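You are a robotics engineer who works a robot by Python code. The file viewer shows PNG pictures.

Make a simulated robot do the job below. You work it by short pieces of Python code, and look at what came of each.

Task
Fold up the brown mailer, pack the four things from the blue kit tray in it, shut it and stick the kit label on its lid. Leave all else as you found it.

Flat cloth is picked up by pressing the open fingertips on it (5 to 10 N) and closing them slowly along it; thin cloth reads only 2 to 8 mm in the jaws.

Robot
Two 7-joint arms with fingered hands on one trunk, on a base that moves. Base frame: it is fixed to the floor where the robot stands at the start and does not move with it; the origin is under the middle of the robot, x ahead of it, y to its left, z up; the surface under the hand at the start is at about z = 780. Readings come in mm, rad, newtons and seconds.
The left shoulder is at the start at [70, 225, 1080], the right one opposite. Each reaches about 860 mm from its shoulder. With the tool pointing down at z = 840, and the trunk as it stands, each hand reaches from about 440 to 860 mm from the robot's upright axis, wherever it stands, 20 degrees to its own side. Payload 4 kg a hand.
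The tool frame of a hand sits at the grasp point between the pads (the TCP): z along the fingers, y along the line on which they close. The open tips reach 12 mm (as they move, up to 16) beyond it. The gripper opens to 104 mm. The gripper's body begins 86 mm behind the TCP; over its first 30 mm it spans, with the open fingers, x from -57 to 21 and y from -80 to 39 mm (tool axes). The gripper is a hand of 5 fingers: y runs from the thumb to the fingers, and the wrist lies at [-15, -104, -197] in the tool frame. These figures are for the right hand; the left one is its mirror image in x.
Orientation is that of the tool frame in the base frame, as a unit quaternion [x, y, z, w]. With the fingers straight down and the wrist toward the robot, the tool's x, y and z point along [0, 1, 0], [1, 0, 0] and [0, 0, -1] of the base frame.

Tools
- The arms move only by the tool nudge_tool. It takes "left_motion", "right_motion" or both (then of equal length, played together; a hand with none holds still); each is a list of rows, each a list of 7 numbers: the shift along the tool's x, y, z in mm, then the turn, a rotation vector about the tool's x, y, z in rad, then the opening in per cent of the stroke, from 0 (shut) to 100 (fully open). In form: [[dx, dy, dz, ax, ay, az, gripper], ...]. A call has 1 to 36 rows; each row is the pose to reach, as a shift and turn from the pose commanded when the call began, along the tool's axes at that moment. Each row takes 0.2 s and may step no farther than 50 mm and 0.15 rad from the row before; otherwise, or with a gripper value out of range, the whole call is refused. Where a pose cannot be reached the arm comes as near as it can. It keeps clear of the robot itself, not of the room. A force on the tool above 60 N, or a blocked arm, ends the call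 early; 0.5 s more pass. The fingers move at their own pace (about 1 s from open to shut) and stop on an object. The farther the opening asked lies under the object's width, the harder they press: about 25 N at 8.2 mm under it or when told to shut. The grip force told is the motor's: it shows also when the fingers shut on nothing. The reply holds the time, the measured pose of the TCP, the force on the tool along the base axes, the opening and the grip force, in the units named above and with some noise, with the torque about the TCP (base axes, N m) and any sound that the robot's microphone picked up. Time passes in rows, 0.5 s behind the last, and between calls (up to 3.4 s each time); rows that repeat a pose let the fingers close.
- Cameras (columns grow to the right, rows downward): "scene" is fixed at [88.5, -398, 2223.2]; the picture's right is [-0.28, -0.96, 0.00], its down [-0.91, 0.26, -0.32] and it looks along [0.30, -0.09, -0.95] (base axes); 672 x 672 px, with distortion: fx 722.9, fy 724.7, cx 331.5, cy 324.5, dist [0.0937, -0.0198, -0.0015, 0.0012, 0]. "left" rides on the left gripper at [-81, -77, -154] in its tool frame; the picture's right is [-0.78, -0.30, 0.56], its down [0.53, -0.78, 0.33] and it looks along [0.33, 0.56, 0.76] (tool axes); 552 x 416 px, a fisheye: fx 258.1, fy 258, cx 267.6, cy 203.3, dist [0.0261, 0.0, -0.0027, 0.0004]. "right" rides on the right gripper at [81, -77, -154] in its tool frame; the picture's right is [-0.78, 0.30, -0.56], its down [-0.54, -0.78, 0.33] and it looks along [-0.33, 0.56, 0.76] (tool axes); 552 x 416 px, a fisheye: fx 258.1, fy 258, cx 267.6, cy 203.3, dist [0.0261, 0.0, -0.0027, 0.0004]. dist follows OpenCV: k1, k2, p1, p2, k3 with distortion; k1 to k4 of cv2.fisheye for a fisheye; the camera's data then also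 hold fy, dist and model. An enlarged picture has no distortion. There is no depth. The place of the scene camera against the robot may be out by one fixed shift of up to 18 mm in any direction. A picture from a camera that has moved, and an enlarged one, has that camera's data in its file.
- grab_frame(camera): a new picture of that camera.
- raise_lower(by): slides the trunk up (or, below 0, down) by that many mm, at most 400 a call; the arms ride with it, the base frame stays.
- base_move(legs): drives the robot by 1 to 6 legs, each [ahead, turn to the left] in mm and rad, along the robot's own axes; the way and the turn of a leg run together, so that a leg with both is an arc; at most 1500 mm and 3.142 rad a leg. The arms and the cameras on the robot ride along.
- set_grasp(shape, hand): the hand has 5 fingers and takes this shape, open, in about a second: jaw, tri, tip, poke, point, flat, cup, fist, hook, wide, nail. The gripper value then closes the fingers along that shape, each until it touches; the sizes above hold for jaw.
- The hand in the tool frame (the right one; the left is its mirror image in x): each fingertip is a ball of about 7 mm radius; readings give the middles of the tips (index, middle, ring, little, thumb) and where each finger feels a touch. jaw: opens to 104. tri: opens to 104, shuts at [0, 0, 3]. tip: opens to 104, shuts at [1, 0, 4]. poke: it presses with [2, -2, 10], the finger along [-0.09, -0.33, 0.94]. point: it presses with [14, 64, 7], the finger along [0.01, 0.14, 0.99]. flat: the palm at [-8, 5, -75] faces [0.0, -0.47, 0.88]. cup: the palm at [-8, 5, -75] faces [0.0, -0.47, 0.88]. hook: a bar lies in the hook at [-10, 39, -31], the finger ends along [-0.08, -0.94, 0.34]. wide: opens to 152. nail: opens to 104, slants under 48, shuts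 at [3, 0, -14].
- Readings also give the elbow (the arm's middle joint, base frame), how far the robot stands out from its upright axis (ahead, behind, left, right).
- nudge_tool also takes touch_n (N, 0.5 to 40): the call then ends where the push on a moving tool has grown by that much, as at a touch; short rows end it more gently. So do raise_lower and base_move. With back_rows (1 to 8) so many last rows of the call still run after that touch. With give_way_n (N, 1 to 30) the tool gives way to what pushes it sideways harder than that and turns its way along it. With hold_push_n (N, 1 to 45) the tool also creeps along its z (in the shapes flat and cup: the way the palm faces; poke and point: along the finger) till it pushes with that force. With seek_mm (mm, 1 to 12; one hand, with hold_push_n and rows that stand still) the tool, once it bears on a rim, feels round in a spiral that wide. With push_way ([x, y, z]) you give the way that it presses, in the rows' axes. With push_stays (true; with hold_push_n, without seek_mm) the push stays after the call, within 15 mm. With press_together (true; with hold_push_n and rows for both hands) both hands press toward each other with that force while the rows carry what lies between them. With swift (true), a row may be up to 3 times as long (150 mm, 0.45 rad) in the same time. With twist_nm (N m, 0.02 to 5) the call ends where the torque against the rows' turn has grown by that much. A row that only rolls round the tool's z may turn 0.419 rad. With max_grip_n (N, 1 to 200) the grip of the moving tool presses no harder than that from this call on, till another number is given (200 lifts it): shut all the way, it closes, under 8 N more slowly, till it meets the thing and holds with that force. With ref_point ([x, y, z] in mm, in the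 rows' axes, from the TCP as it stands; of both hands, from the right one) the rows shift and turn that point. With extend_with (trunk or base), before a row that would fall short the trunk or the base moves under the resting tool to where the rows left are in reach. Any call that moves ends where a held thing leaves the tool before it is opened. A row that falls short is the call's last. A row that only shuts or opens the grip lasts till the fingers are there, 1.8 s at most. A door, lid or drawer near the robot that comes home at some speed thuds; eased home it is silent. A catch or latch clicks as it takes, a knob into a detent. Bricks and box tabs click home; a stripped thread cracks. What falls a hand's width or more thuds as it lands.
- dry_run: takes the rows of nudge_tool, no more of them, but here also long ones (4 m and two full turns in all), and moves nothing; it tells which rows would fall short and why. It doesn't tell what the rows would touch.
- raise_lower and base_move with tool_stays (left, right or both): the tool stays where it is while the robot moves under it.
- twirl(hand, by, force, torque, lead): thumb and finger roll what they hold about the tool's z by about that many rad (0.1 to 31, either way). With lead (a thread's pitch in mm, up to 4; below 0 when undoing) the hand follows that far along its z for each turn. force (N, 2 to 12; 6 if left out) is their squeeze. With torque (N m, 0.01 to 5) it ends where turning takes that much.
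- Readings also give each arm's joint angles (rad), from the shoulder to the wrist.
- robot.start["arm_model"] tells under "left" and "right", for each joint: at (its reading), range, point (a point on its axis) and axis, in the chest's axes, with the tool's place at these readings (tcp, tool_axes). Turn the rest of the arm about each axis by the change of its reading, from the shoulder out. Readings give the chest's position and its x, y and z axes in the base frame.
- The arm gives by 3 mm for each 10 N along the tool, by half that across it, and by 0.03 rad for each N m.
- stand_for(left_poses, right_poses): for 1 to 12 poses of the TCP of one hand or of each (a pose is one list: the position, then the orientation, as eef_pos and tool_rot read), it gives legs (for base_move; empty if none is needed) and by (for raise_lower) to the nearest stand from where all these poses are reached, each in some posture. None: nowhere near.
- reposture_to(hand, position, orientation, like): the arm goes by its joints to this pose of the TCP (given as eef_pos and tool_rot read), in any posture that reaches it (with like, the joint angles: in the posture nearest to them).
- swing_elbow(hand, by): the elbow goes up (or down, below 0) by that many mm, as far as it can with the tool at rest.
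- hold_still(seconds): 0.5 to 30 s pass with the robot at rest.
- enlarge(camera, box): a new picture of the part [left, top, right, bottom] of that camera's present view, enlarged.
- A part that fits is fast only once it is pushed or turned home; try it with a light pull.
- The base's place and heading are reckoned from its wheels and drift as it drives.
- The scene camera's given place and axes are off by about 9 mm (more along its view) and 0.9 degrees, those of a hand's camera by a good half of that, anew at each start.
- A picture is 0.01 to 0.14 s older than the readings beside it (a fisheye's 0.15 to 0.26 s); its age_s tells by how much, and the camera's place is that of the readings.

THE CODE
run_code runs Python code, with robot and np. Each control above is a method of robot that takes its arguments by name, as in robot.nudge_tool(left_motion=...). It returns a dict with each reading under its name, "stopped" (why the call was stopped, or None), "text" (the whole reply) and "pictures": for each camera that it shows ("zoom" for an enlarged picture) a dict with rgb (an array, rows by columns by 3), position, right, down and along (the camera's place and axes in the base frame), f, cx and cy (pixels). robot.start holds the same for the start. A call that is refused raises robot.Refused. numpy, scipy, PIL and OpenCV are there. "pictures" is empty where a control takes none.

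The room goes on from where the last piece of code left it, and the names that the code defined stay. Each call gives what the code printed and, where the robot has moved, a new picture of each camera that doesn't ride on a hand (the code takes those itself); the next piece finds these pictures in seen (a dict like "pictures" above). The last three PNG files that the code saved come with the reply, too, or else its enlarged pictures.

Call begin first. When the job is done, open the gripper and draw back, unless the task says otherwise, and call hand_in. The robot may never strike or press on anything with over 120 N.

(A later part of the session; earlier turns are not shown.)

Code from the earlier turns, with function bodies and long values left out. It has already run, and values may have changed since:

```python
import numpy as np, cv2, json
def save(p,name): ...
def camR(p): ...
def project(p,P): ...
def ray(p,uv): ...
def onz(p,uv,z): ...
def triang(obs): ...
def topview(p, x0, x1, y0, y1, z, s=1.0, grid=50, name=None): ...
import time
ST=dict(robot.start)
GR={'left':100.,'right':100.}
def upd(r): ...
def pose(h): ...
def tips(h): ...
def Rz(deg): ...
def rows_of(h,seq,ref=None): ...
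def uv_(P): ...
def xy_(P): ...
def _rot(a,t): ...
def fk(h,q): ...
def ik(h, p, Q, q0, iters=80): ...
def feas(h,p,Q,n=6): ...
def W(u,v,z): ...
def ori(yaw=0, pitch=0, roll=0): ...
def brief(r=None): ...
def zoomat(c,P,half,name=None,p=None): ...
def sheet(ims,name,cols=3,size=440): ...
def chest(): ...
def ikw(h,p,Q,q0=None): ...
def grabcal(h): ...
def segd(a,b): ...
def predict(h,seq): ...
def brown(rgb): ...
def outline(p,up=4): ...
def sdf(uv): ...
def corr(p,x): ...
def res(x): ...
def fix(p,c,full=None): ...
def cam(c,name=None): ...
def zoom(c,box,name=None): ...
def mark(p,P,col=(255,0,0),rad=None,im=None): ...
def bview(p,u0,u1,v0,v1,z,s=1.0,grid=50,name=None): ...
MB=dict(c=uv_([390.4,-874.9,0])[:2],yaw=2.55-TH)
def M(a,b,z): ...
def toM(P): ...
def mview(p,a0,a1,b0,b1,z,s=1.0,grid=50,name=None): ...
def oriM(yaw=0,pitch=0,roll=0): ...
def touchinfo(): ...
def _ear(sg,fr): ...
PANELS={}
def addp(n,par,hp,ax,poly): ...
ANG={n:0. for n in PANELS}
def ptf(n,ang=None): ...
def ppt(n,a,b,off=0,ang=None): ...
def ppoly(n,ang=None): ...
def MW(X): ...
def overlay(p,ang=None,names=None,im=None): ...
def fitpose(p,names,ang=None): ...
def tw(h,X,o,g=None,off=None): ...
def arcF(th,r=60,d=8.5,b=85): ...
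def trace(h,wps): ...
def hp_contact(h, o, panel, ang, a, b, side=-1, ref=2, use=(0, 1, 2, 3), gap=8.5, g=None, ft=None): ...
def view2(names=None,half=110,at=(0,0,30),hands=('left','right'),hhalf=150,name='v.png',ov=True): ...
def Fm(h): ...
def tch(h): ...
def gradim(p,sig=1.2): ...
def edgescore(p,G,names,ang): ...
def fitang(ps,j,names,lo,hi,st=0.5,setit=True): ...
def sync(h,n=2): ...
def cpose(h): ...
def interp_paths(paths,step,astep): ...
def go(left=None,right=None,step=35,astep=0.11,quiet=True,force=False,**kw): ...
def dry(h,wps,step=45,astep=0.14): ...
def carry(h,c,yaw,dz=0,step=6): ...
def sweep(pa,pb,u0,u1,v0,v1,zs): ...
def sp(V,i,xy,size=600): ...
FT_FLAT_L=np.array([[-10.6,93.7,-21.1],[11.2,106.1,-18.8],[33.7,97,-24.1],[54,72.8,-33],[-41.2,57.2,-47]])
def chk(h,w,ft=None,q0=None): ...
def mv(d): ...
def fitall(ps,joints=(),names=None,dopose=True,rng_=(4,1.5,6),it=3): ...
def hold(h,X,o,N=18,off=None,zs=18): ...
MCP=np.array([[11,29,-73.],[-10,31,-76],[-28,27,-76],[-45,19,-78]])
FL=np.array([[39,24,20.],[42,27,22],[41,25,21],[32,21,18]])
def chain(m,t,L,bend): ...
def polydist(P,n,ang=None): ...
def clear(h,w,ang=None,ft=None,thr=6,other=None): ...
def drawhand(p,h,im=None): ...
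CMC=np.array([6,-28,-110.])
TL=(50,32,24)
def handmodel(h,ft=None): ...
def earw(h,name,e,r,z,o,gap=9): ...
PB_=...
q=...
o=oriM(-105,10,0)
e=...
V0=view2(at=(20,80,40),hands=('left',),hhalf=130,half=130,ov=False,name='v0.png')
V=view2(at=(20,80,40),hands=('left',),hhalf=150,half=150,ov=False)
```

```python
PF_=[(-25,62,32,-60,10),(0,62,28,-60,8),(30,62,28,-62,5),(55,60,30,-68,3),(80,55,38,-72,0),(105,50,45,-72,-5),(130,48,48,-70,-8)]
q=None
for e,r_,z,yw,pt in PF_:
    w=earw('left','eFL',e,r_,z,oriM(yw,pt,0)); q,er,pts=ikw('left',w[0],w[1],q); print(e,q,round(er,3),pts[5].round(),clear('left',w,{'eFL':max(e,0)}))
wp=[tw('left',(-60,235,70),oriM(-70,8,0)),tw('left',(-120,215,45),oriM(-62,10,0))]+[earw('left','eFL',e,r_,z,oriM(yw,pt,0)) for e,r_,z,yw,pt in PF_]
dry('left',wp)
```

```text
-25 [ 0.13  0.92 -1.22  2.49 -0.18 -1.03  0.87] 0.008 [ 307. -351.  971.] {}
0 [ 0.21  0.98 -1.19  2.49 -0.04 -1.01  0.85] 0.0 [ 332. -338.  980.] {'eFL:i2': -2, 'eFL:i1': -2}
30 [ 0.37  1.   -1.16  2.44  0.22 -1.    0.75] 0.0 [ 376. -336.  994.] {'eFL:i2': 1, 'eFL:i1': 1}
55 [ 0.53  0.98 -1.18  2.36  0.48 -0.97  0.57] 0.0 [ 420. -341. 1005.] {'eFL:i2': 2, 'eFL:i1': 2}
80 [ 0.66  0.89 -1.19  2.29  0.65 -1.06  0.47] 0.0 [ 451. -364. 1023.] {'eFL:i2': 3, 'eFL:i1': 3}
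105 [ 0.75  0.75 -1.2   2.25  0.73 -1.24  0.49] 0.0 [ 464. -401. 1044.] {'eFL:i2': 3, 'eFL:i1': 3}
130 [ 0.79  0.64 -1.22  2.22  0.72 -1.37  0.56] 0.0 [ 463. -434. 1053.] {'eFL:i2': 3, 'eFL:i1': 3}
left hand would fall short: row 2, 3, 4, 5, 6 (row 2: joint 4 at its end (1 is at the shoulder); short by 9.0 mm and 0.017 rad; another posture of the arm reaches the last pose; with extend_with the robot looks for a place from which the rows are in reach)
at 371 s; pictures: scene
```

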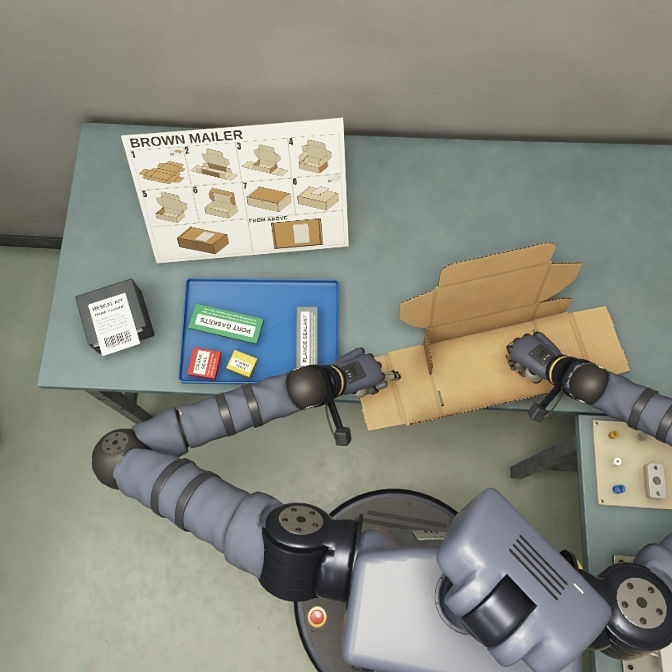

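```python
PF_=[(-22,62,32,-66,26),(0,62,28,-66,24),(30,62,28,-66,18),(55,60,30,-68,8),(80,55,38,-72,0),(105,50,45,-72,-5),(130,48,48,-70,-8)]
q=None
for e,r_,z,yw,pt in PF_:
    w=earw('left','eFL',e,r_,z,oriM(yw,pt,0)); q,er,pts=ikw('left',w[0],w[1],q); print(e,q,round(er,3),pts[5].round(),clear('left',w,{'eFL':max(e,0)}))
wp0=[tw('left',(-40,225,50),oriM(-78,20,0)),tw('left',(-115,215,36),oriM(-70,26,0))]
print([clear('left',w) for w in wp0])
wp=wp0+[earw('left','eFL',e,r_,z,oriM(yw,pt,0)) for e,r_,z,yw,pt in PF_]
dry('left',wp)
```

```text
-22 [-0.24  0.97 -0.92  2.34 -0.53 -0.46  0.97] 0.0 [ 301. -307.  912.] {}
0 [-0.15  1.03 -0.94  2.34 -0.41 -0.47  0.96] 0.0 [ 323. -296.  919.] {'eFL:i2': 0, 'eFL:i1': 0}
30 [ 0.14  1.08 -1.07  2.35 -0.07 -0.6   0.83] 0.001 [ 364. -301.  948.] {'eFL:i2': 1, 'eFL:i1': 4}
55 [ 0.48  1.02 -1.2   2.35  0.36 -0.83  0.63] 0.0 [ 411. -328.  989.] {'eFL:i2': 2, 'eFL:i1': 4}
80 [ 0.7   0.9  -1.24  2.29  0.65 -1.04  0.49] 0.001 [ 451. -364. 1023.] {'eFL:i2': 3, 'eFL:i1': 3}
105 [ 0.79  0.76 -1.24  2.25  0.73 -1.22  0.51] 0.0 [ 464. -401. 1044.] {'eFL:i2': 3, 'eFL:i1': 3}
130 [ 0.83  0.65 -1.26  2.22  0.73 -1.35  0.59] 0.0 [ 463. -434. 1053.] {'eFL:i2': 3, 'eFL:i1': 3}
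[{}, {}]
every row is in reach
at 371 s; pictures: scene
```

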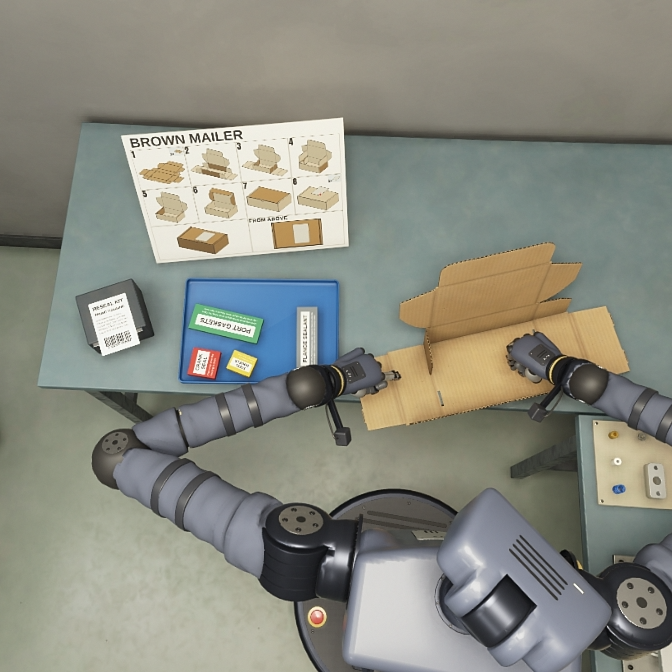

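```python
r=go(left=wp0+[earw('left','eFL',*PF_[0][:3],oriM(*PF_[0][3:],0))],step=12)
for e,r_,z,yw,pt in PF_[1:]:
    r=go(left=[earw('left','eFL',e,r_,z,oriM(yw,pt,0))],step=5,astep=0.06); print(e,Fm('left'),Fm('right'),toM(tips('left'))[0].round(),tch('left'))
    if r['stopped'] or np.linalg.norm(Fm('left'))>7: break
V0=view2(at=(-40,90,40),hands=('left',),hhalf=130,half=130,ov=False); ANG['eFL']=122; fitall(V0,['F','eFL'],names=['F','eFL','eFR'],dopose=False,rng_=(2,.6,10)); sheet([overlay(p) for p in V0],'v0.png',2,600)
r=go(left=[earw('left','eFL',e,50,46,oriM(yw,0,0),gp) for e,yw,gp in((105,-72,9),(85,-72,10),(62,-72,14))],step=6)
r=go(left=[tw('left',(0,200,80),oriM(-78,8,0))],step=12)
V=view2(at=(-10,80,40),hands=('left',),hhalf=150,half=150,ov=False); ANG['eFL']=85; fitall(V,['B','eBL','F','eFL'],rng_=(2,.6,12))
sheet([overlay(p) for p in V],'v.png',2,660)
```

```text
0 [-0.   0.2  0.6] [-6.3 -1.9 16.5] [-93. 182.  23.] 
30 [-0.5 -0.4 -1.1] [-2.7 -0.6 15.1] [-65. 178.  28.]  [[-10.9, 69.1, 4.8], -, -, -, -]
55 [-0.2  1.2 -0.9] [-0.5  1.  14.6] [-39. 160.  32.]  [[-10.0, 71.0, 5.5], -, -, -, -]
80 [-0.1  1.4  0.1] [ 3.2  0.8 15.2] [-35. 137.  40.]  [[-9.6, 70.3, -3.0], -, -, -, -]
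105 [-0.8  1.1  0.1] [ 1.6  0.7 16. ] [-37. 114.  48.]  [[-18.2, 68.9, -3.7], -, -, -, -]
130 [1.  1.4 0. ] [ 1.8 -0.2 16. ] [-46.  96.  50.]  [[-17.4, 67.7, -2.1], -, -, -, -]
pose [ 587.  -643.2] 15.81 {'F': 87.3, 'eFL': 135.3}
pose [ 590.5 -639.7] 15.96 {'B': 80.0, 'eBL': 82.5, 'F': 82.8, 'eFL': 88.0}
at 392 s; pictures: scene, v0.png, v.png
```

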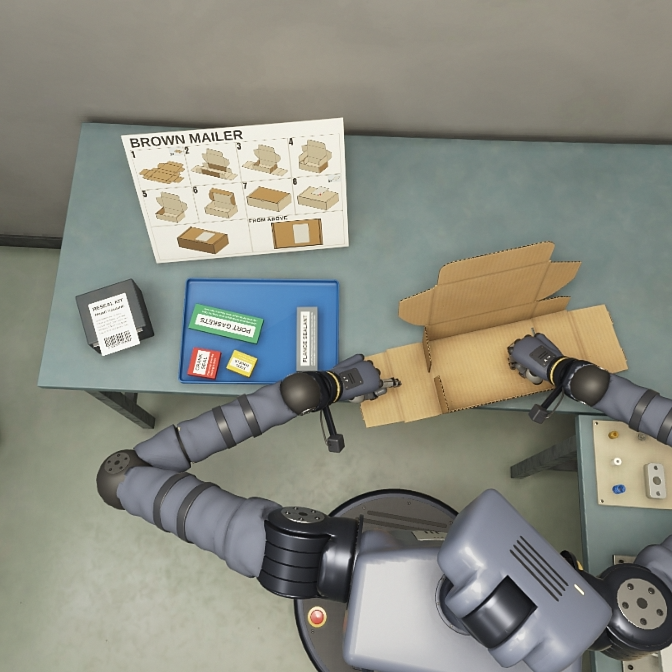

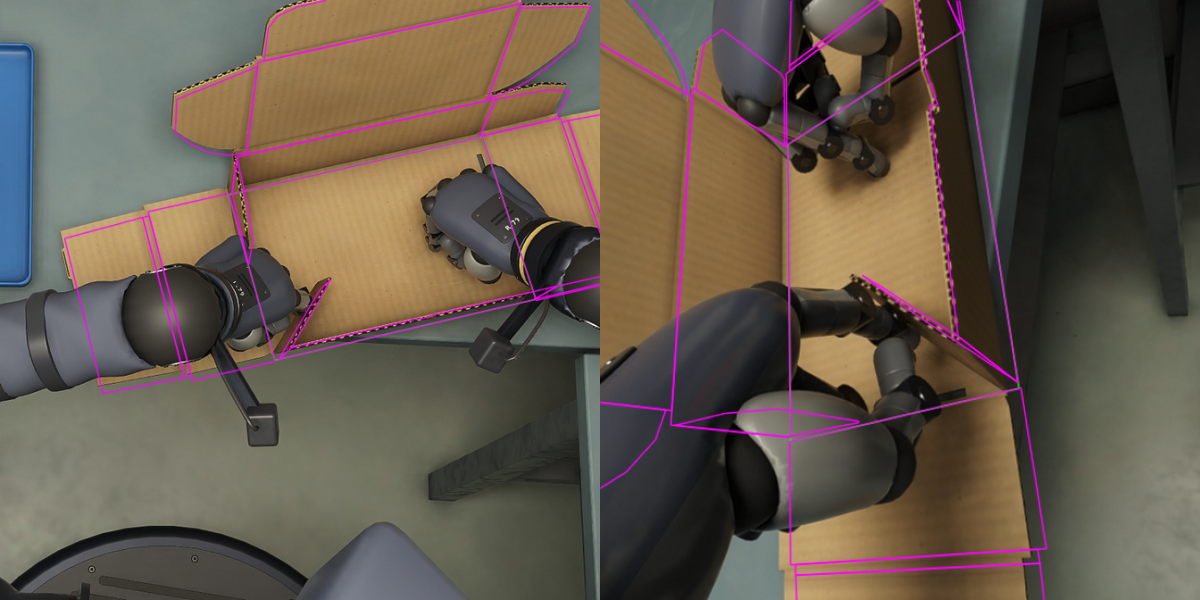

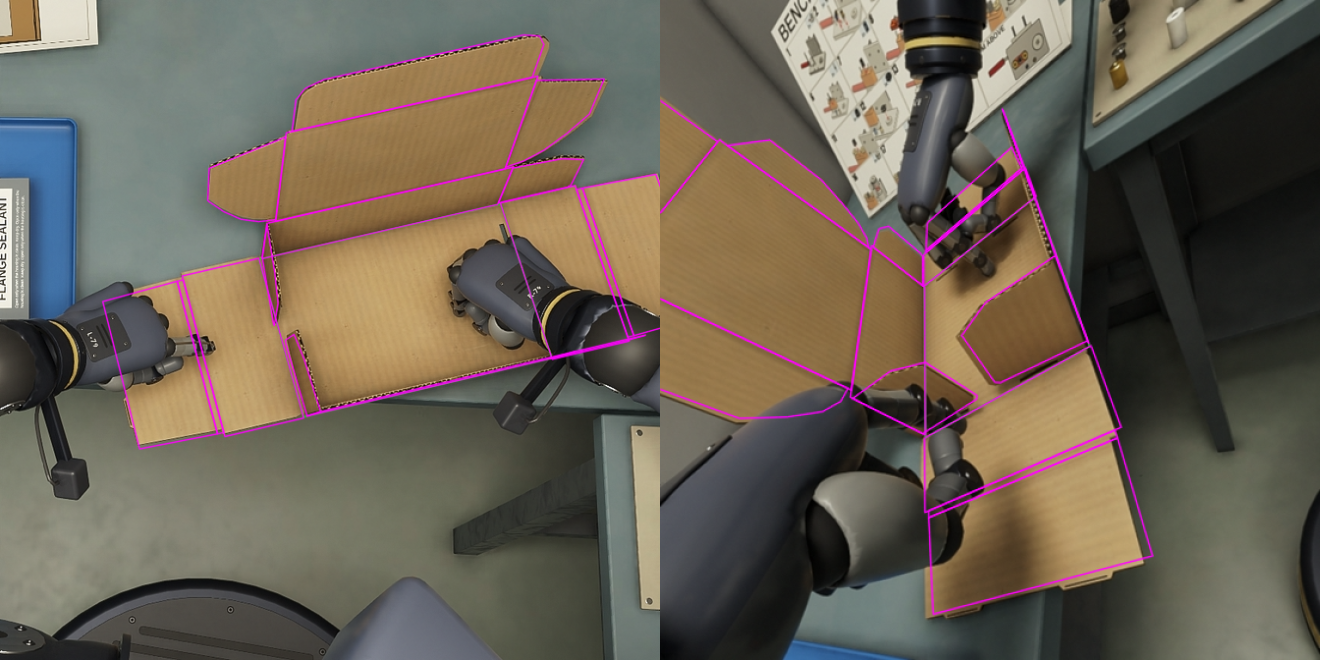

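```python
from scipy.optimize import minimize
def fitall(ps,joints=(),names=None,dopose=True,sigs=(3,1.5),amp=1.0):
    names=names or [n for n in PANELS if n[0]!='s']
    x0=np.r_[MB['c'],MB['yaw'],[ANG[j] for j in joints]]; scale=np.r_[3,3,1.0,[5.]*len(joints)]*amp
    if not dopose: scale[:3]=0
    def setx(y):
        x=x0+y*scale; MB['c']=x[:2].copy(); MB['yaw']=float(x[2])
        for j,v in zip(joints,x[3:]): ANG[j]=float(v)
    y=np.zeros(len(x0)); idx=np.where(scale>0)[0]
    for sg in sigs:
        Gs=[tuple(g*sg/1.2 for g in gradim(p,sg)) for p in ps]
        def f(z):
            yy=y.copy(); yy[idx]=z; setx(yy); return -sum(edgescore(p,G,names,ANG) for p,G in zip(ps,Gs))
        z0=y[idx]; sim=np.vstack([z0,z0+np.eye(len(idx))*(sg/3)])
        y[idx]=minimize(f,z0,method='Nelder-Mead',options=dict(initial_simplex=sim,maxfev=45*len(idx),xatol=0.03,fatol=0.01)).x
    setx(y); print('pose',MB['c'].round(1),round(MB['yaw'],2),{j:round(ANG[j],1) for j in joints})
def meanF(h):
    upd(robot.hold_still(seconds=0.5)); return Rz(-MB['yaw']).apply(uv_(ST[h+'_mean force'])).round(1)
def hold(h,X,o,N=12,off=None,zs=17):
    r=go(**{h:[tw(h,(X[0],X[1],zs),o,off=off)]},step=8,touch_n=5)
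    r=go(**{h:[tw(h,(X[0],X[1],4),o,off=off)]},step=2.5,touch_n=3)
    for k in range(4):
        F=meanF(h)
        if F[2]>N-1.5: break
        p0,q0=cpose(h); r=go(**{h:[(p0-[0,0,min(4,(N-F[2])*0.38)],q0,GR[h])]},step=2)
    print('hold',h,toM(tips(h))[0].round(1),meanF(h),tch(h))
p0,q0=cpose('right')
r=go(right=[(p0+[0,0,28],q0,0)],step=6)
V=view2(at=(-10,40,40),hands=('left',),hhalf=170,half=175,ov=False); t0=time.time(); fitall(V,['B','eBL','F','eFL']); print(time.time()-t0)
sheet([overlay(p) for p in V],'v.png',2,660)
o=oriM(55,18,0); w=tw('right',(0,-40,9),o); print(clear('right',w,thr=12)); chk('right',w)
```

```text
pose [ 592.  -639.8] 15.44 {'B': 81.0, 'eBL': 84.1, 'F': 81.1, 'eFL': 90.8}
7.512048721313477
{'base:i2': -1, 'table:i2': 1}
  q [ 1.66  0.62 -2.55  1.56  0.63  0.47  0.71] e 0.0 elb [ 408. -949. 1192.] wrist [ 564. -838.  947.] camM [-135.  -96.  134.] tips [[-1, -40, 9], [-3, -64, 55], [7, -78, 62], [15, -86, 67], [-14, -53, 49]]
at 394 s; pictures: scene, v.png
```

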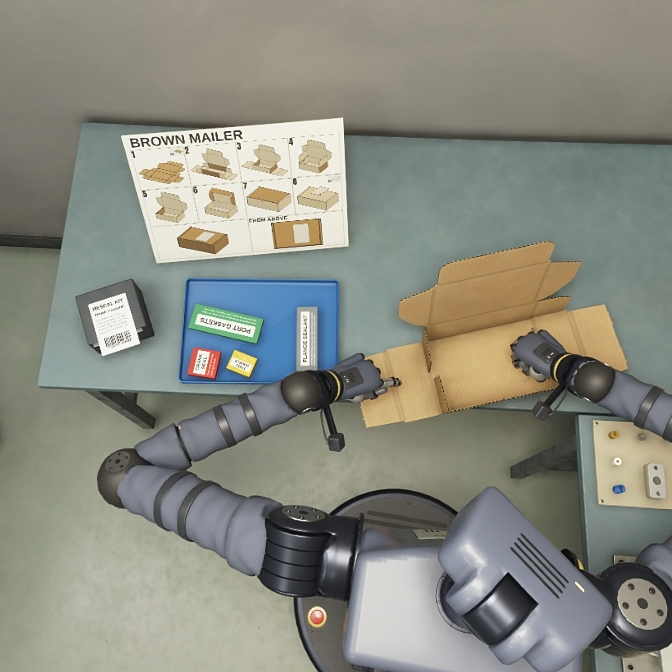

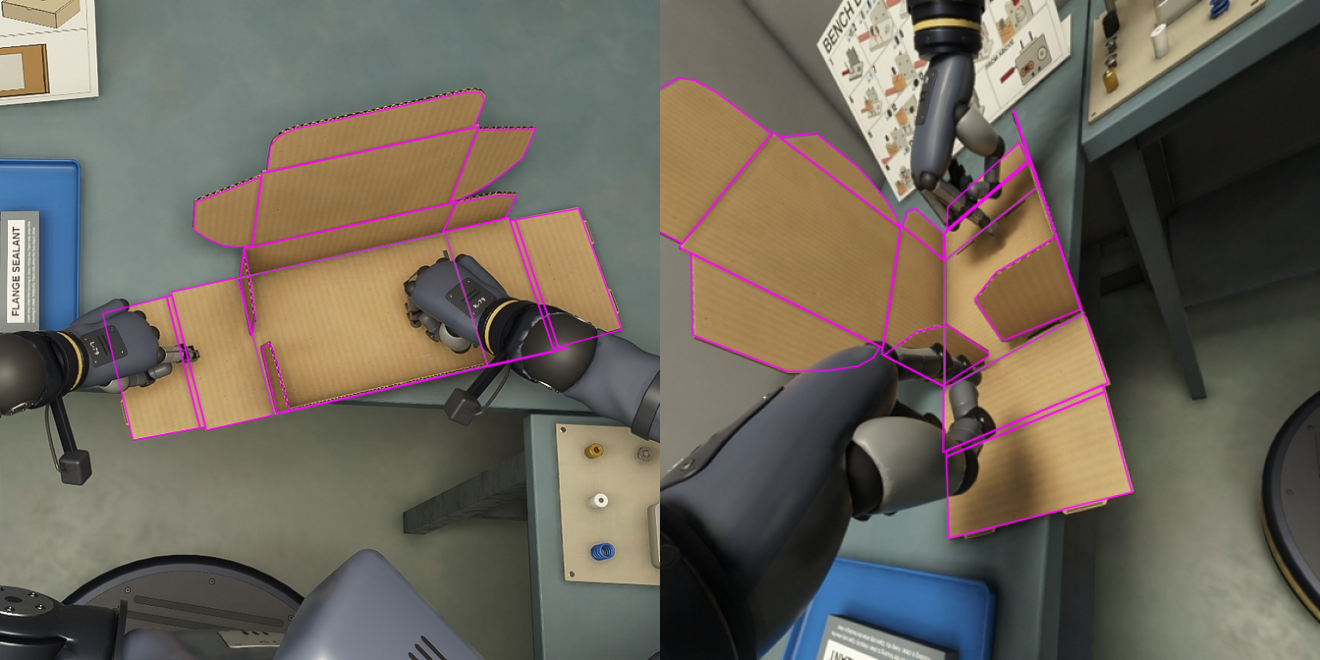

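```python
o=oriM(55,18,0)
r=go(right=[tw('right',(0,-40,35),o)],step=10)
hold('right',(0,-40),o,13)
ol=oriM(-55,15,0)
wp=[tw('left',(-70,190,120),oriM(-70,15,0)),tw('left',(-112,90,105),ol),tw('left',(-108,85,55),ol)]
print([clear('left',w) for w in wp]); dry('left',wp)
```

```text
STOPPED: stopped in row 4 (right hand): the force on the tool changed by as much as was asked; the commanded pose now l
hold right [ -0.3 -43.6   9.8] [-3.6 -0.  12. ]  [[3.9, 4.0, 9.8], -, -, -, -]
[{}, {}, {}]
left hand would fall short: row 2, 3, 4, 5, 6 (row 2: joint 4 at its end (1 is at the shoulder); short by 23.0 mm and 0.052 rad; another posture of the arm reaches the last pose; with extend_with the robot looks for a place from which the rows are in reach)
at 403 s; pictures: scene
```

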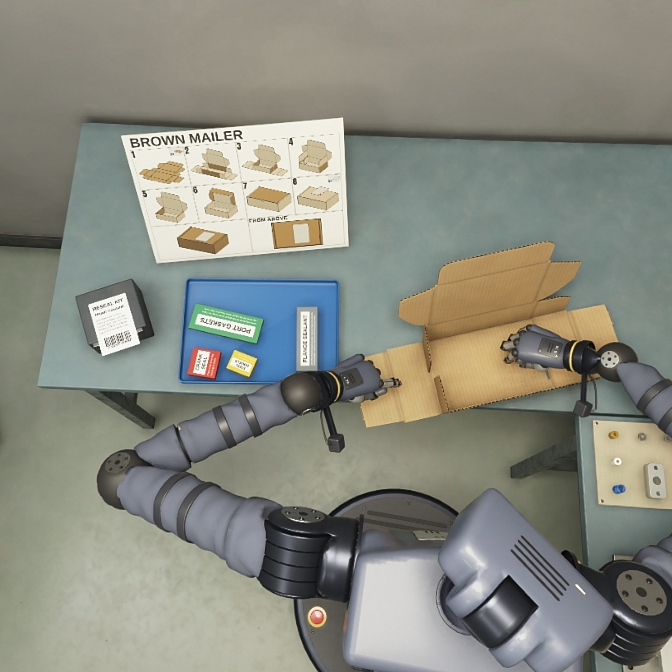

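```python
ol=oriM(-55,24,0)
wp=[tw('left',(-50,190,50),oriM(-72,22,0)),tw('left',(-112,165,48),oriM(-64,26,0)),tw('left',(-112,85,55),ol)]
print([clear('left',w) for w in wp]); dry('left',wp+[tw('left',(-84,85,55),ol)]); print(clear('left',tw('left',(-84,85,55),ol),{'F':92}))
r=go(left=wp,step=14)
r=go(left=[tw('left',(-83,85,55),ol)],step=3,touch_n=3.5); print(meanF('left'),toM(tips('left'))[0],tch('left'))
r=go(left=[tw('left',(-110,85,55),ol)],step=4)
V=view2(at=(-60,60,40),hands=('left',),hhalf=140,half=140,ov=False); ANG['F']=87; fitall(V,['F'],names=['F','eFL','eFR'],dopose=False)
sheet([overlay(p) for p in V],'v.png',2,660)
```

```text
[{}, {}, {}]
every row is in reach
{'F:i2': 0, 'F:i1': 4}
[ 0.1 -0.1  0.6] [-87.2   86.57  48.72] 
pose [ 592.  -639.8] 15.44 {'F': 90.1}
at 412 s; pictures: scene, v.png
```

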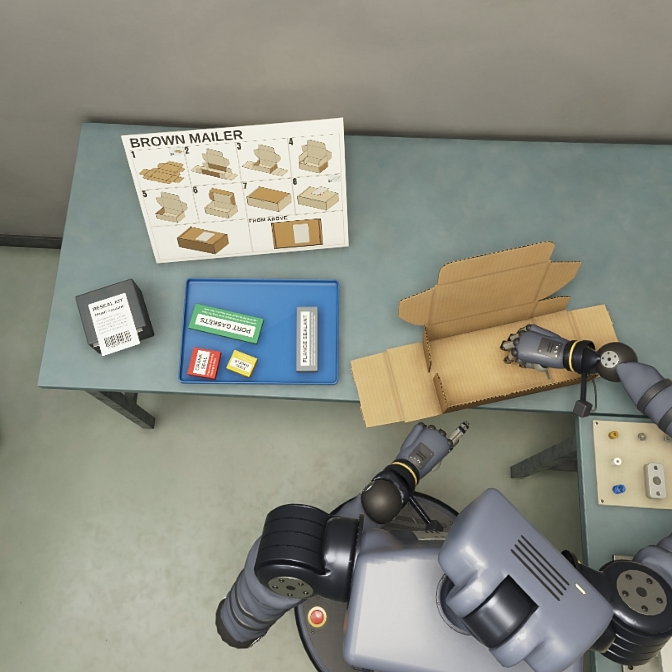

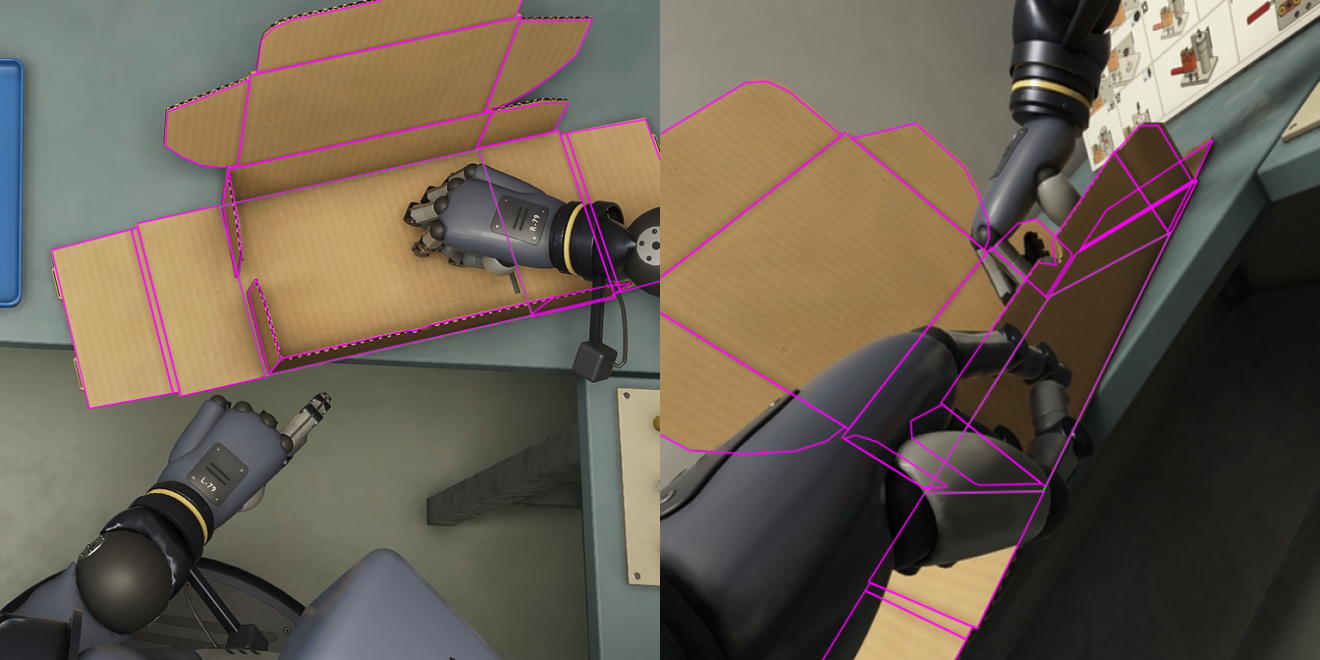

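```python
sync('left')
wp=[tw('left',(-112,170,50),oriM(-64,26,0)),tw('left',(-30,225,55),oriM(-76,22,0)),tw('left',(70,235,110),oriM(-88,25,0)),tw('left',(135,215,150),oriM(-95,30,0)),tw('left',(135,158,155),oriM(-98,30,0))]
print([clear('left',w) for w in wp]); dry('left',wp)
r=go(left=wp,step=20,quiet=False)
ol=oriM(-98,30,0)
A=dict(ANG); A['B']=89.5; X=ppt('wL',78+155,158,-8.5,A); print(X)
r=go(left=[tw('left',X,ol)],step=3,touch_n=3); print(meanF('left'),toM(tips('left'))[0],tch('left'))
r=go(left=[tw('left',X+[18,5,0],ol),tw('left',X+[18,65,0],ol)],step=8)
V=view2(at=(60,60,100),hands=('left',),hhalf=180,half=170,ov=False); ANG['B']=87; fitall(V,['B','lid','wL'],names=['B','lid','T','wL','wR','eBL','eBR'],dopose=False)
sheet([overlay(p) for p in V],'v.png',2,660)
```

```text
[{}, {}, {}, {}, {}]
every row is in reach
  | right_touch: [[5.1, 4.3, 11.2], -, -, -, -]
L [ 687.4 -395.2  899.9] F [-0.6  0.2  0.5] op 96.1 gf 0.0 elb [ 450.  -64. 1177.] q [ 1.6   0.91 -2.15  1.45  0.09  0.73  1.19]
R [ 602.5 -685.1  792.1] F [-2.5 -1.  11.3] op 0.0 gf 0.0 elb [ 327. -996. 1065.] q [ 1.04  0.87 -1.53  1.56  2.2  -0.58 -1.26]
[ 91.1  158.   155.48]
[ 0.1 -0.1 -0.3] [ 94.95 159.73 152.56] 
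pose [ 592.  -639.8] 15.44 {'B': 86.1, 'lid': 0.4, 'wL': 2.5}
at 426 s; pictures: scene, v.png
```

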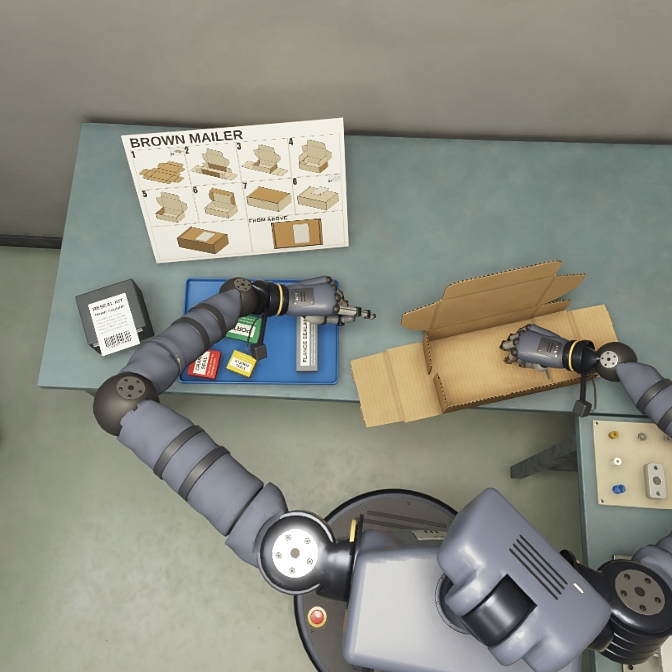

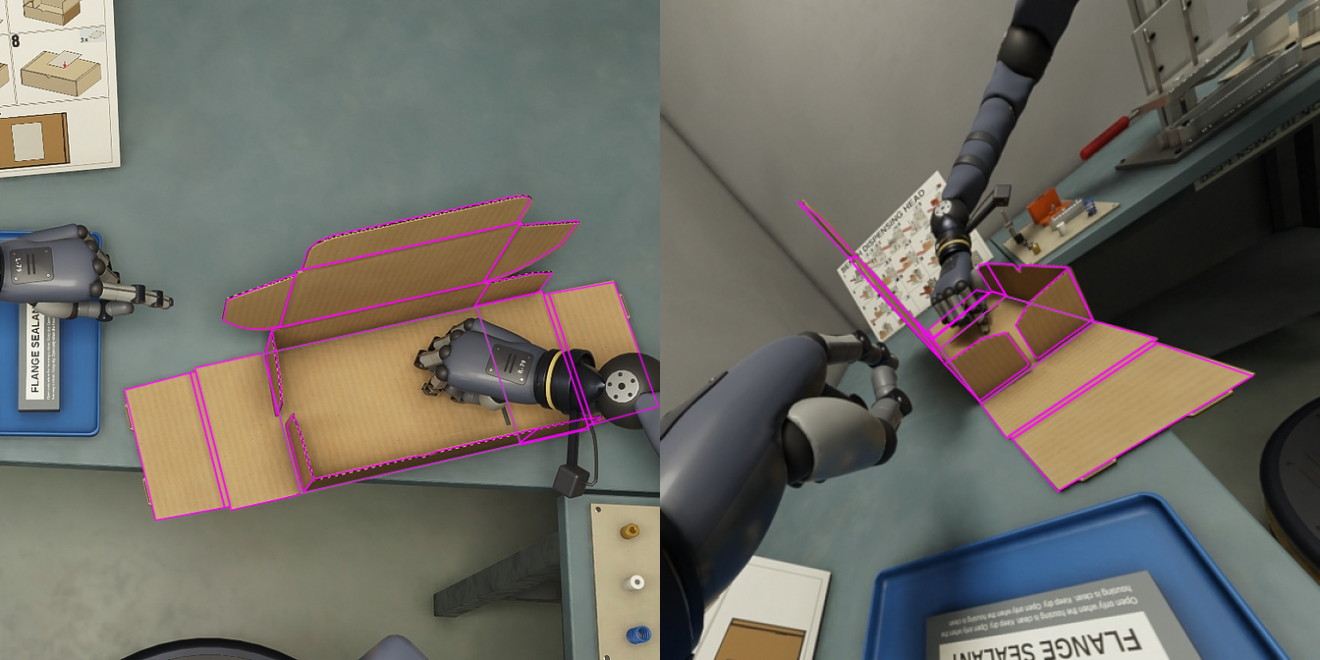

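```python
r=go(left=[tw('left',(20,300,110),oriM(-88,15,0))],step=25)
upd(robot.set_grasp(shape='flat',hand='left')); GR['left']=0; sync('left')
ol=ori(-70,14,0); MID=FT_FLAT_L[1]
def twb(h,P,o,off): return (W(P[0],P[1],P[2]+780.3)-o.apply(off),o,GR[h])
wp=[twb('left',(440,-370,70),ol,MID),twb('left',(435,-365,-20),ol,MID),twb('left',(460,-428,-20),ol,MID)]
for w in wp:
    chk('left',w,FT_FLAT_L); S,N=handmodel('left',FT_FLAT_L); P=uv_(w[0]+w[1].apply(S[:,:3])); low=P[:,2]-S[:,3]<784
    print({k:v for k,v in clear('left',w,ft=FT_FLAT_L).items() if 'table' not in k}, 'max u of low parts',(P[low,0]+S[low,3]).max().round() if low.any() else None)
dry('left',wp)
```

```text
q [ 1.68  1.81 -2.55  2.31 -1.12  0.33  1.77] e 0.0 elb [ 178.   41. 1153.] wrist [ 359. -136.  973.] camM [-183.  503.  157.] tips [[-97, 311, 69], [-75, 301, 70], [-53, 312, 73], [-35, 340, 76], [-131, 350, 86]]
{} max u of low parts None
  q [ 1.    1.45 -2.2   2.06  0.65  0.23 -0.  ] e 0.002 elb [ 283.   32. 1138.] wrist [ 354. -131.  883.] camM [-187.  509.   67.] tips [[-101, 318, -21], [-78, 307, -20], [-57, 319, -17], [-38, 346, -14], [-135, 357, -4]]
{} max u of low parts 470.0
  q [ 0.52  1.32 -1.59  2.1  -0.81 -0.01  1.48] e 0.001 elb [ 291.   20. 1090.] wrist [ 379. -194.  883.] camM [-179.  442.   67.] tips [[-94, 250, -21], [-71, 239, -20], [-49, 251, -17], [-31, 278, -14], [-127, 289, -4]]
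{'IL:m1': -4, 'IL:r1': -2, 'IL:r2': 0, 'IL:m0': 1, 'IL:m2': 2, 'IL:l2': 5} max u of low parts 495.0
every row is in reach
at 430 s; pictures: scene
```

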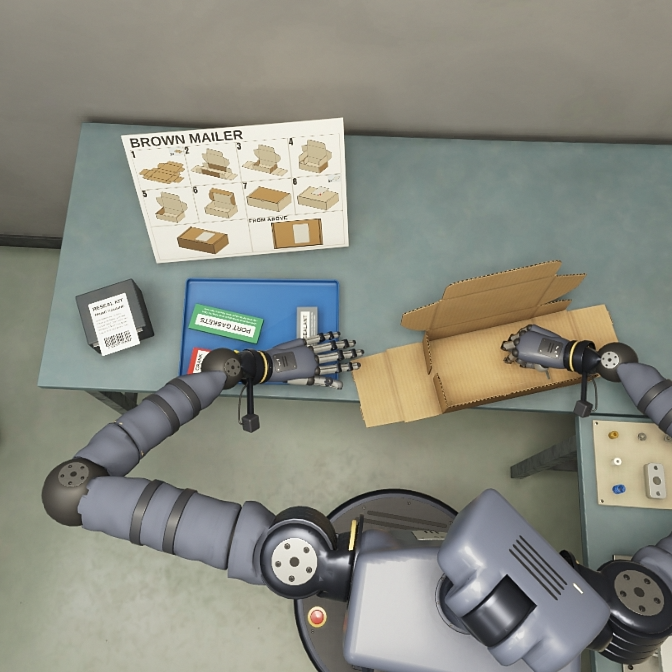

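```python
wp=[twb('left',(440,-370,70),ol,MID),twb('left',(435,-365,-26),ol,MID)]
r=go(left=wp,step=18)
r=go(left=[twb('left',(460,-428,-26),ol,MID)],step=5,touch_n=3); print(Fm('left'),tch('left'),toM(tips('left')).round().tolist())
r=go(left=[twb('left',(460,-428,28),ol,MID)],step=5); print(Fm('left'),tch('left'),Fm('right'))
V=view2(at=(0,180,30),hands=('left',),hhalf=150,half=140,ov=False)
```

```text
[-0.3 -0.8  0.8]  [[-93.0, 256.0, -23.0], [-69.0, 245.0, -22.0], [-50.0, 256.0, -20.0], [-28.0, 283.0, -14.0], [-124.0, 296.0, -8.0]]
[-0.2  1.3 -1.1]  [-, [10.3, 88.6, -48.1], -, -, -] [-2.2 -1.5 10.2]
at 439 s; pictures: scene, v.png
```

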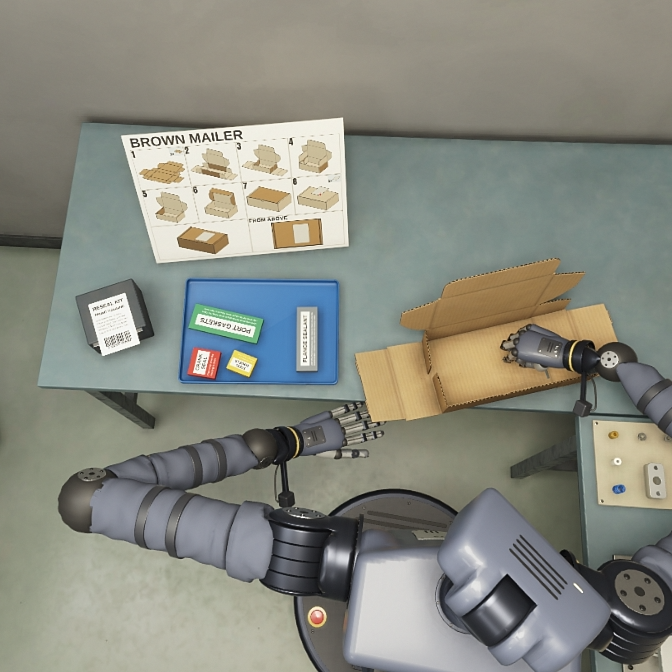

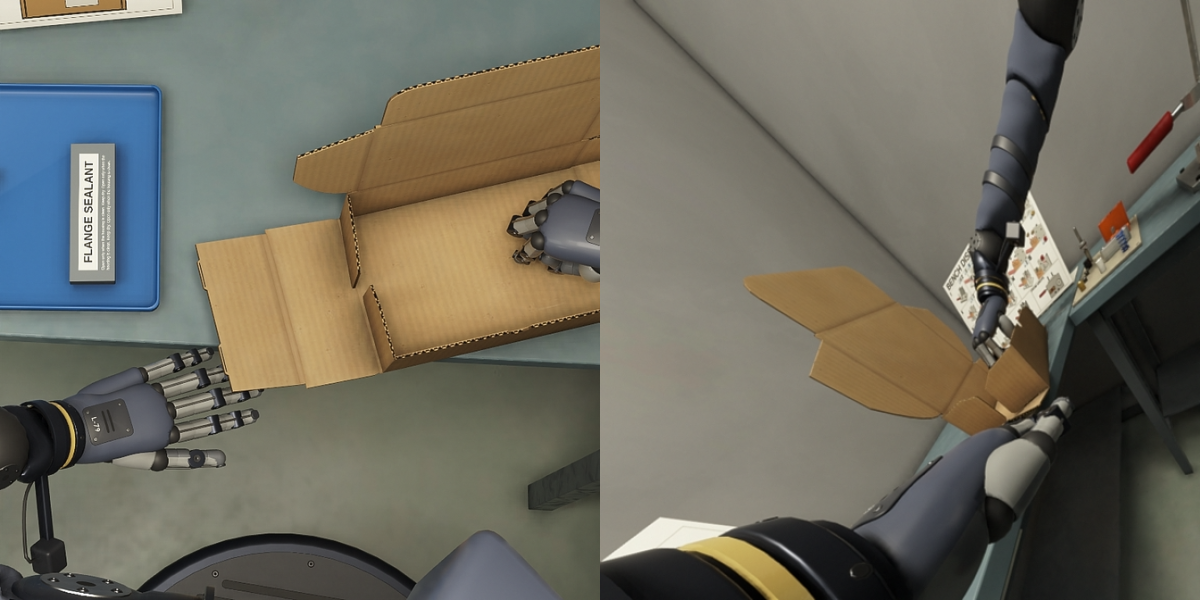

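```python
def sideang(n,ts,ph): return {'S'+n:ts,'s'+n:ph/2,'I'+n:ph/2}
r=go(left=[tw('left',(-15,232,40),oriM(-90,14,0),off=MID)],step=5,touch_n=3.5); print(Fm('left'),tch('left'),Fm('right'))
for ts,ph,pt in((30,10,12),(45,14,10),(60,18,6),(75,22,2)):
    w=hp_contact('left',oriM(-90,pt,0),'IL',sideang('L',ts,ph),-12,245,ref=1,ft=FT_FLAT_L)
    r=go(left=[w],step=6); print(ts,ph,Fm('left'),Fm('right'),toM(tips('left'))[1].round(),tch('left'))
    if r['stopped'] or np.linalg.norm(Fm('left'))>7: break
ANG.update(sideang('L',ts,ph))
V=view2(at=(0,130,50),hands=('left','right'),hhalf=150,half=140,ov=True,names=['SL','IL','base','eFL','eBL'])
```

```text
[-0.2  2.  -0.9]  [-, [10.9, 99.2, -37.7], -, -, -] [-1.4 -0.4 10.1]
30 10 [ 0.2 -0.1 -0.6] [-2.3 -1.6  8.5] [-12. 231.  63.]  [-, [10.1, 110.9, -23.7], -, -, -]
45 14 [ 0.3  0.7 -1.7] [-0.6 -0.2  9.8] [-12. 210.  93.]  [-, [11.1, 114.0, -18.8], -, -, -]
60 18 [ 0.4  0.4 -0.3] [-1.5 -0.6  9.1] [-13. 181. 114.]  [-, [9.6, 114.5, -18.1], -, -, -]
75 22 [-0.6  1.4 -0.9] [-1.2 -0.2  9.6] [-13. 146. 127.]  [-, [10.1, 114.9, -19.5], -, -, -]
at 451 s; pictures: scene, v.png
```

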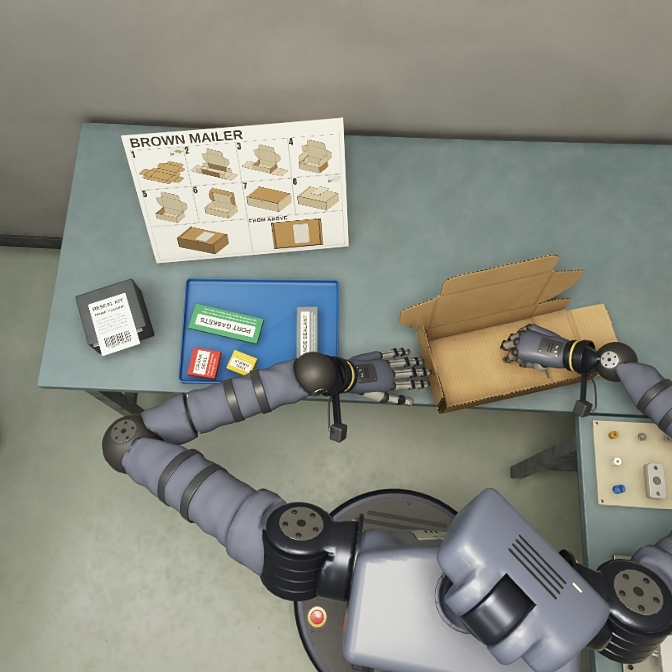

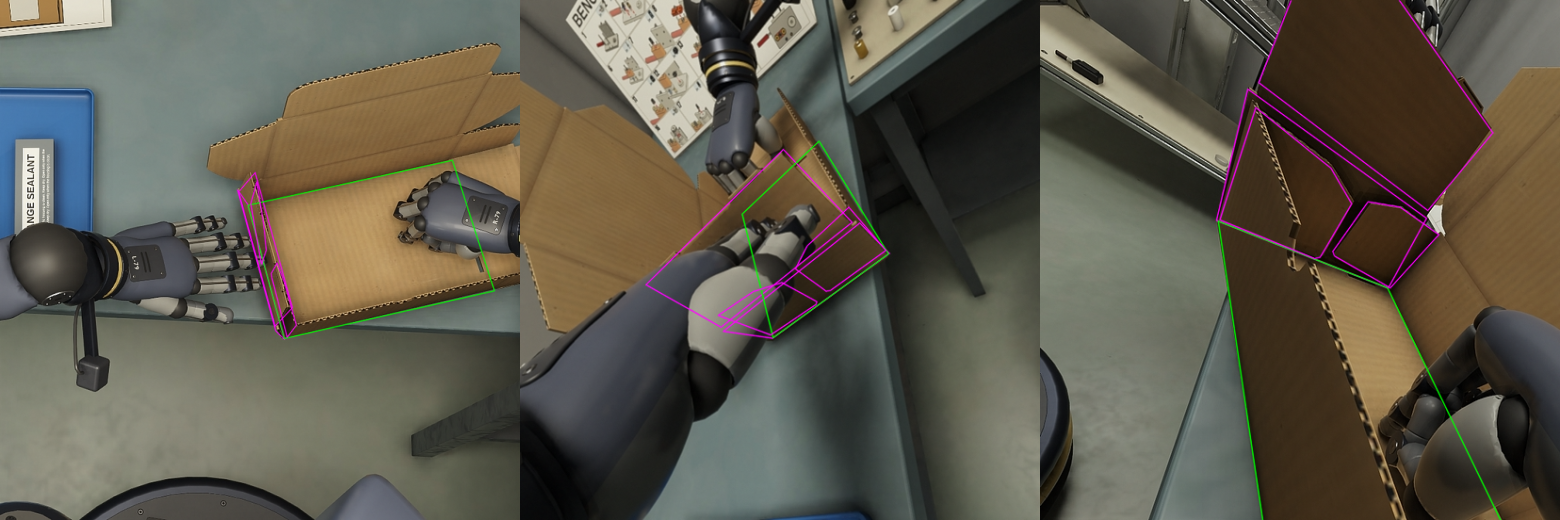

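```python
for ts,ph,pt in((86,30,0),(90,45,-3),(90,65,-8),(90,85,-12),(90,105,-15)):
    w=hp_contact('left',oriM(-90,pt,0),'IL',sideang('L',ts,ph),-8,252,ref=1,ft=FT_FLAT_L)
    c=clear('left',w,sideang('L',ts,ph),FT_FLAT_L)
    r=go(left=[w],step=5); print(ts,ph,Fm('left'),Fm('right'),toM(tips('left'))[1].round(),tch('left'),c)
    if r['stopped'] or np.linalg.norm(Fm('left'))>8: break
ANG.update(sideang('L',ts,ph))
V=view2(at=(0,110,50),hands=('left','right'),hhalf=120,half=120,ov=True,names=['SL','IL','base','eFL','eBL'])
```

```text
86 30 [0.1 0.4 0.8] [-1.3 -0.5 10.4] [ -9. 114. 131.]  [-, [8.8, 113.0, -18.0], -, -, -] {'IL:m2': 0}
90 45 [-0.9  1.2  1.8] [ 0.8 -0.4  9.1] [ -9.  87. 131.]  [-, [8.0, 117.9, -23.9], -, -, -] {'IL:m2': 0}
90 65 [0.2 0.1 1.6] [-0.7  0.1 11. ] [ -9.  74. 115.]  [-, [10.0, 112.0, -18.2], -, -, -] {'IL:m2': 0}
90 85 [-0.3 -1.2  2.6] [-1.2  0.4  9.9] [-9. 70. 98.]  [-, [9.6, 107.8, -14.7], -, -, -] {'IL:m2': 0, 'IL:i2': 6}
90 105 [-0.1 -0.1  2.1] [-1.4  0.4  9.2] [-8. 68. 77.]  [-, [10.8, 105.0, -13.8], -, -, -] {'IL:m2': 0, 'IL:i2': 2, 'IL:r2': 5}
at 457 s; pictures: scene, v.png
```

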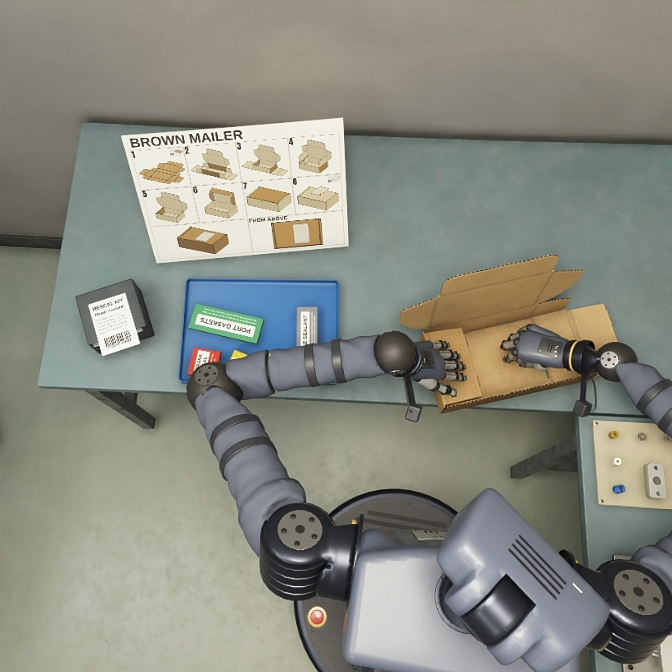

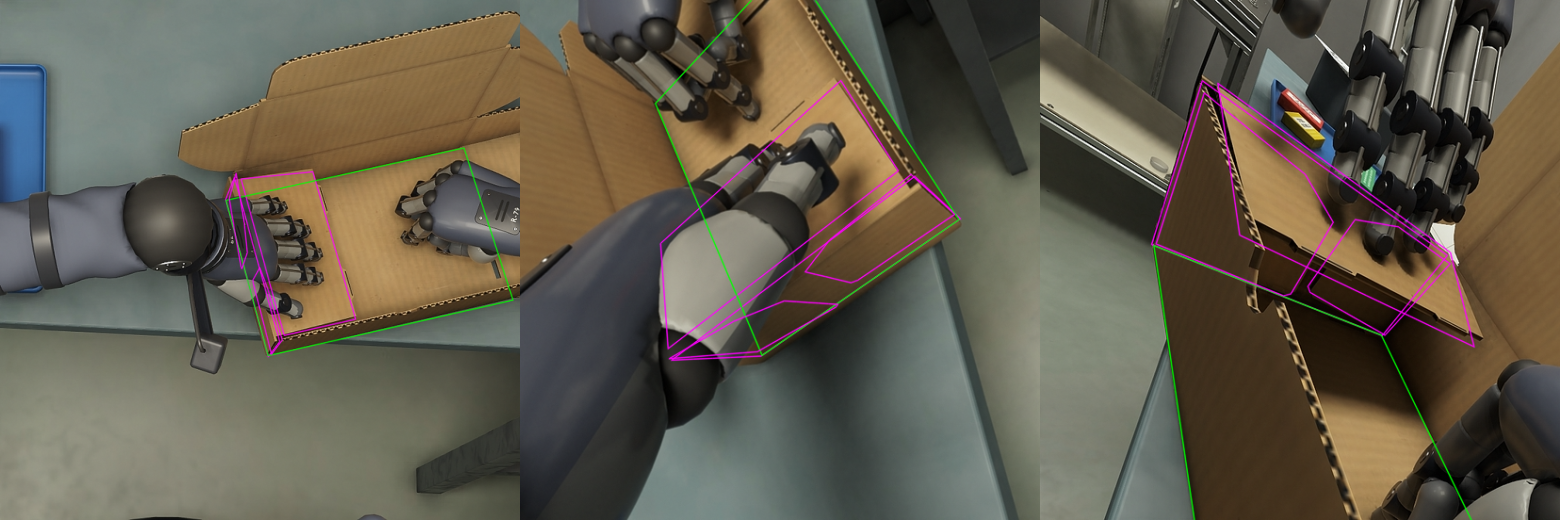

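```python
for ts,ph,pt in((90,118,-24),(90,130,-32)):
    w=hp_contact('left',oriM(-90,pt,0),'IL',sideang('L',ts,ph),-6,256,ref=1,ft=FT_FLAT_L)
    c=clear('left',w,sideang('L',ts,ph),FT_FLAT_L); print(c)
    r=go(left=[w],step=4); print(ts,ph,Fm('left'),Fm('right'),toM(tips('left'))[1].round(),tch('left'))
    if r['stopped'] or np.linalg.norm(Fm('left'))>8: break
ANG.update(sideang('L',ts,ph))
V=view2(at=(0,110,50),hands=('left','right'),hhalf=120,half=120,ov=True,names=['SL','IL','base','eFL','eBL'],name='v0.png')
wp=[hp_contact('left',oriM(-90,pt,0),'IL',sideang('L',ts,ph),-8,252,ref=1,ft=FT_FLAT_L) for ts,ph,pt in((90,105,-18),(88,80,-10),(80,60,-3),(68,45,3),(55,32,8),(42,22,10),(32,15,10))]
r=go(left=wp,step=8); print(Fm('left'),tch('left'))
ANG.update(sideang('L',45,40))
V=view2(at=(0,150,60),hands=('left','right'),hhalf=140,half=140,ov=False)
```

```text
{'IL:m2': 0, 'IL:i2': 1, 'IL:r2': 5}
90 118 [-0.9 -0.7  1.4] [-0.4 -1.4  9.3] [-7. 66. 63.]  [-, [10.3, 105.5, -13.0], -, -, -]
{'IL:m2': 0, 'IL:i2': 1, 'IL:r2': 4}
90 130 [-1.9 -0.2  2.9] [-0.5 -0.   9.4] [-8. 69. 54.]  [-, [10.7, 106.5, -13.9], -, -, -]
[ 0.4 -0.5  0.8]
at 465 s; pictures: scene, v0.png, v.png
```

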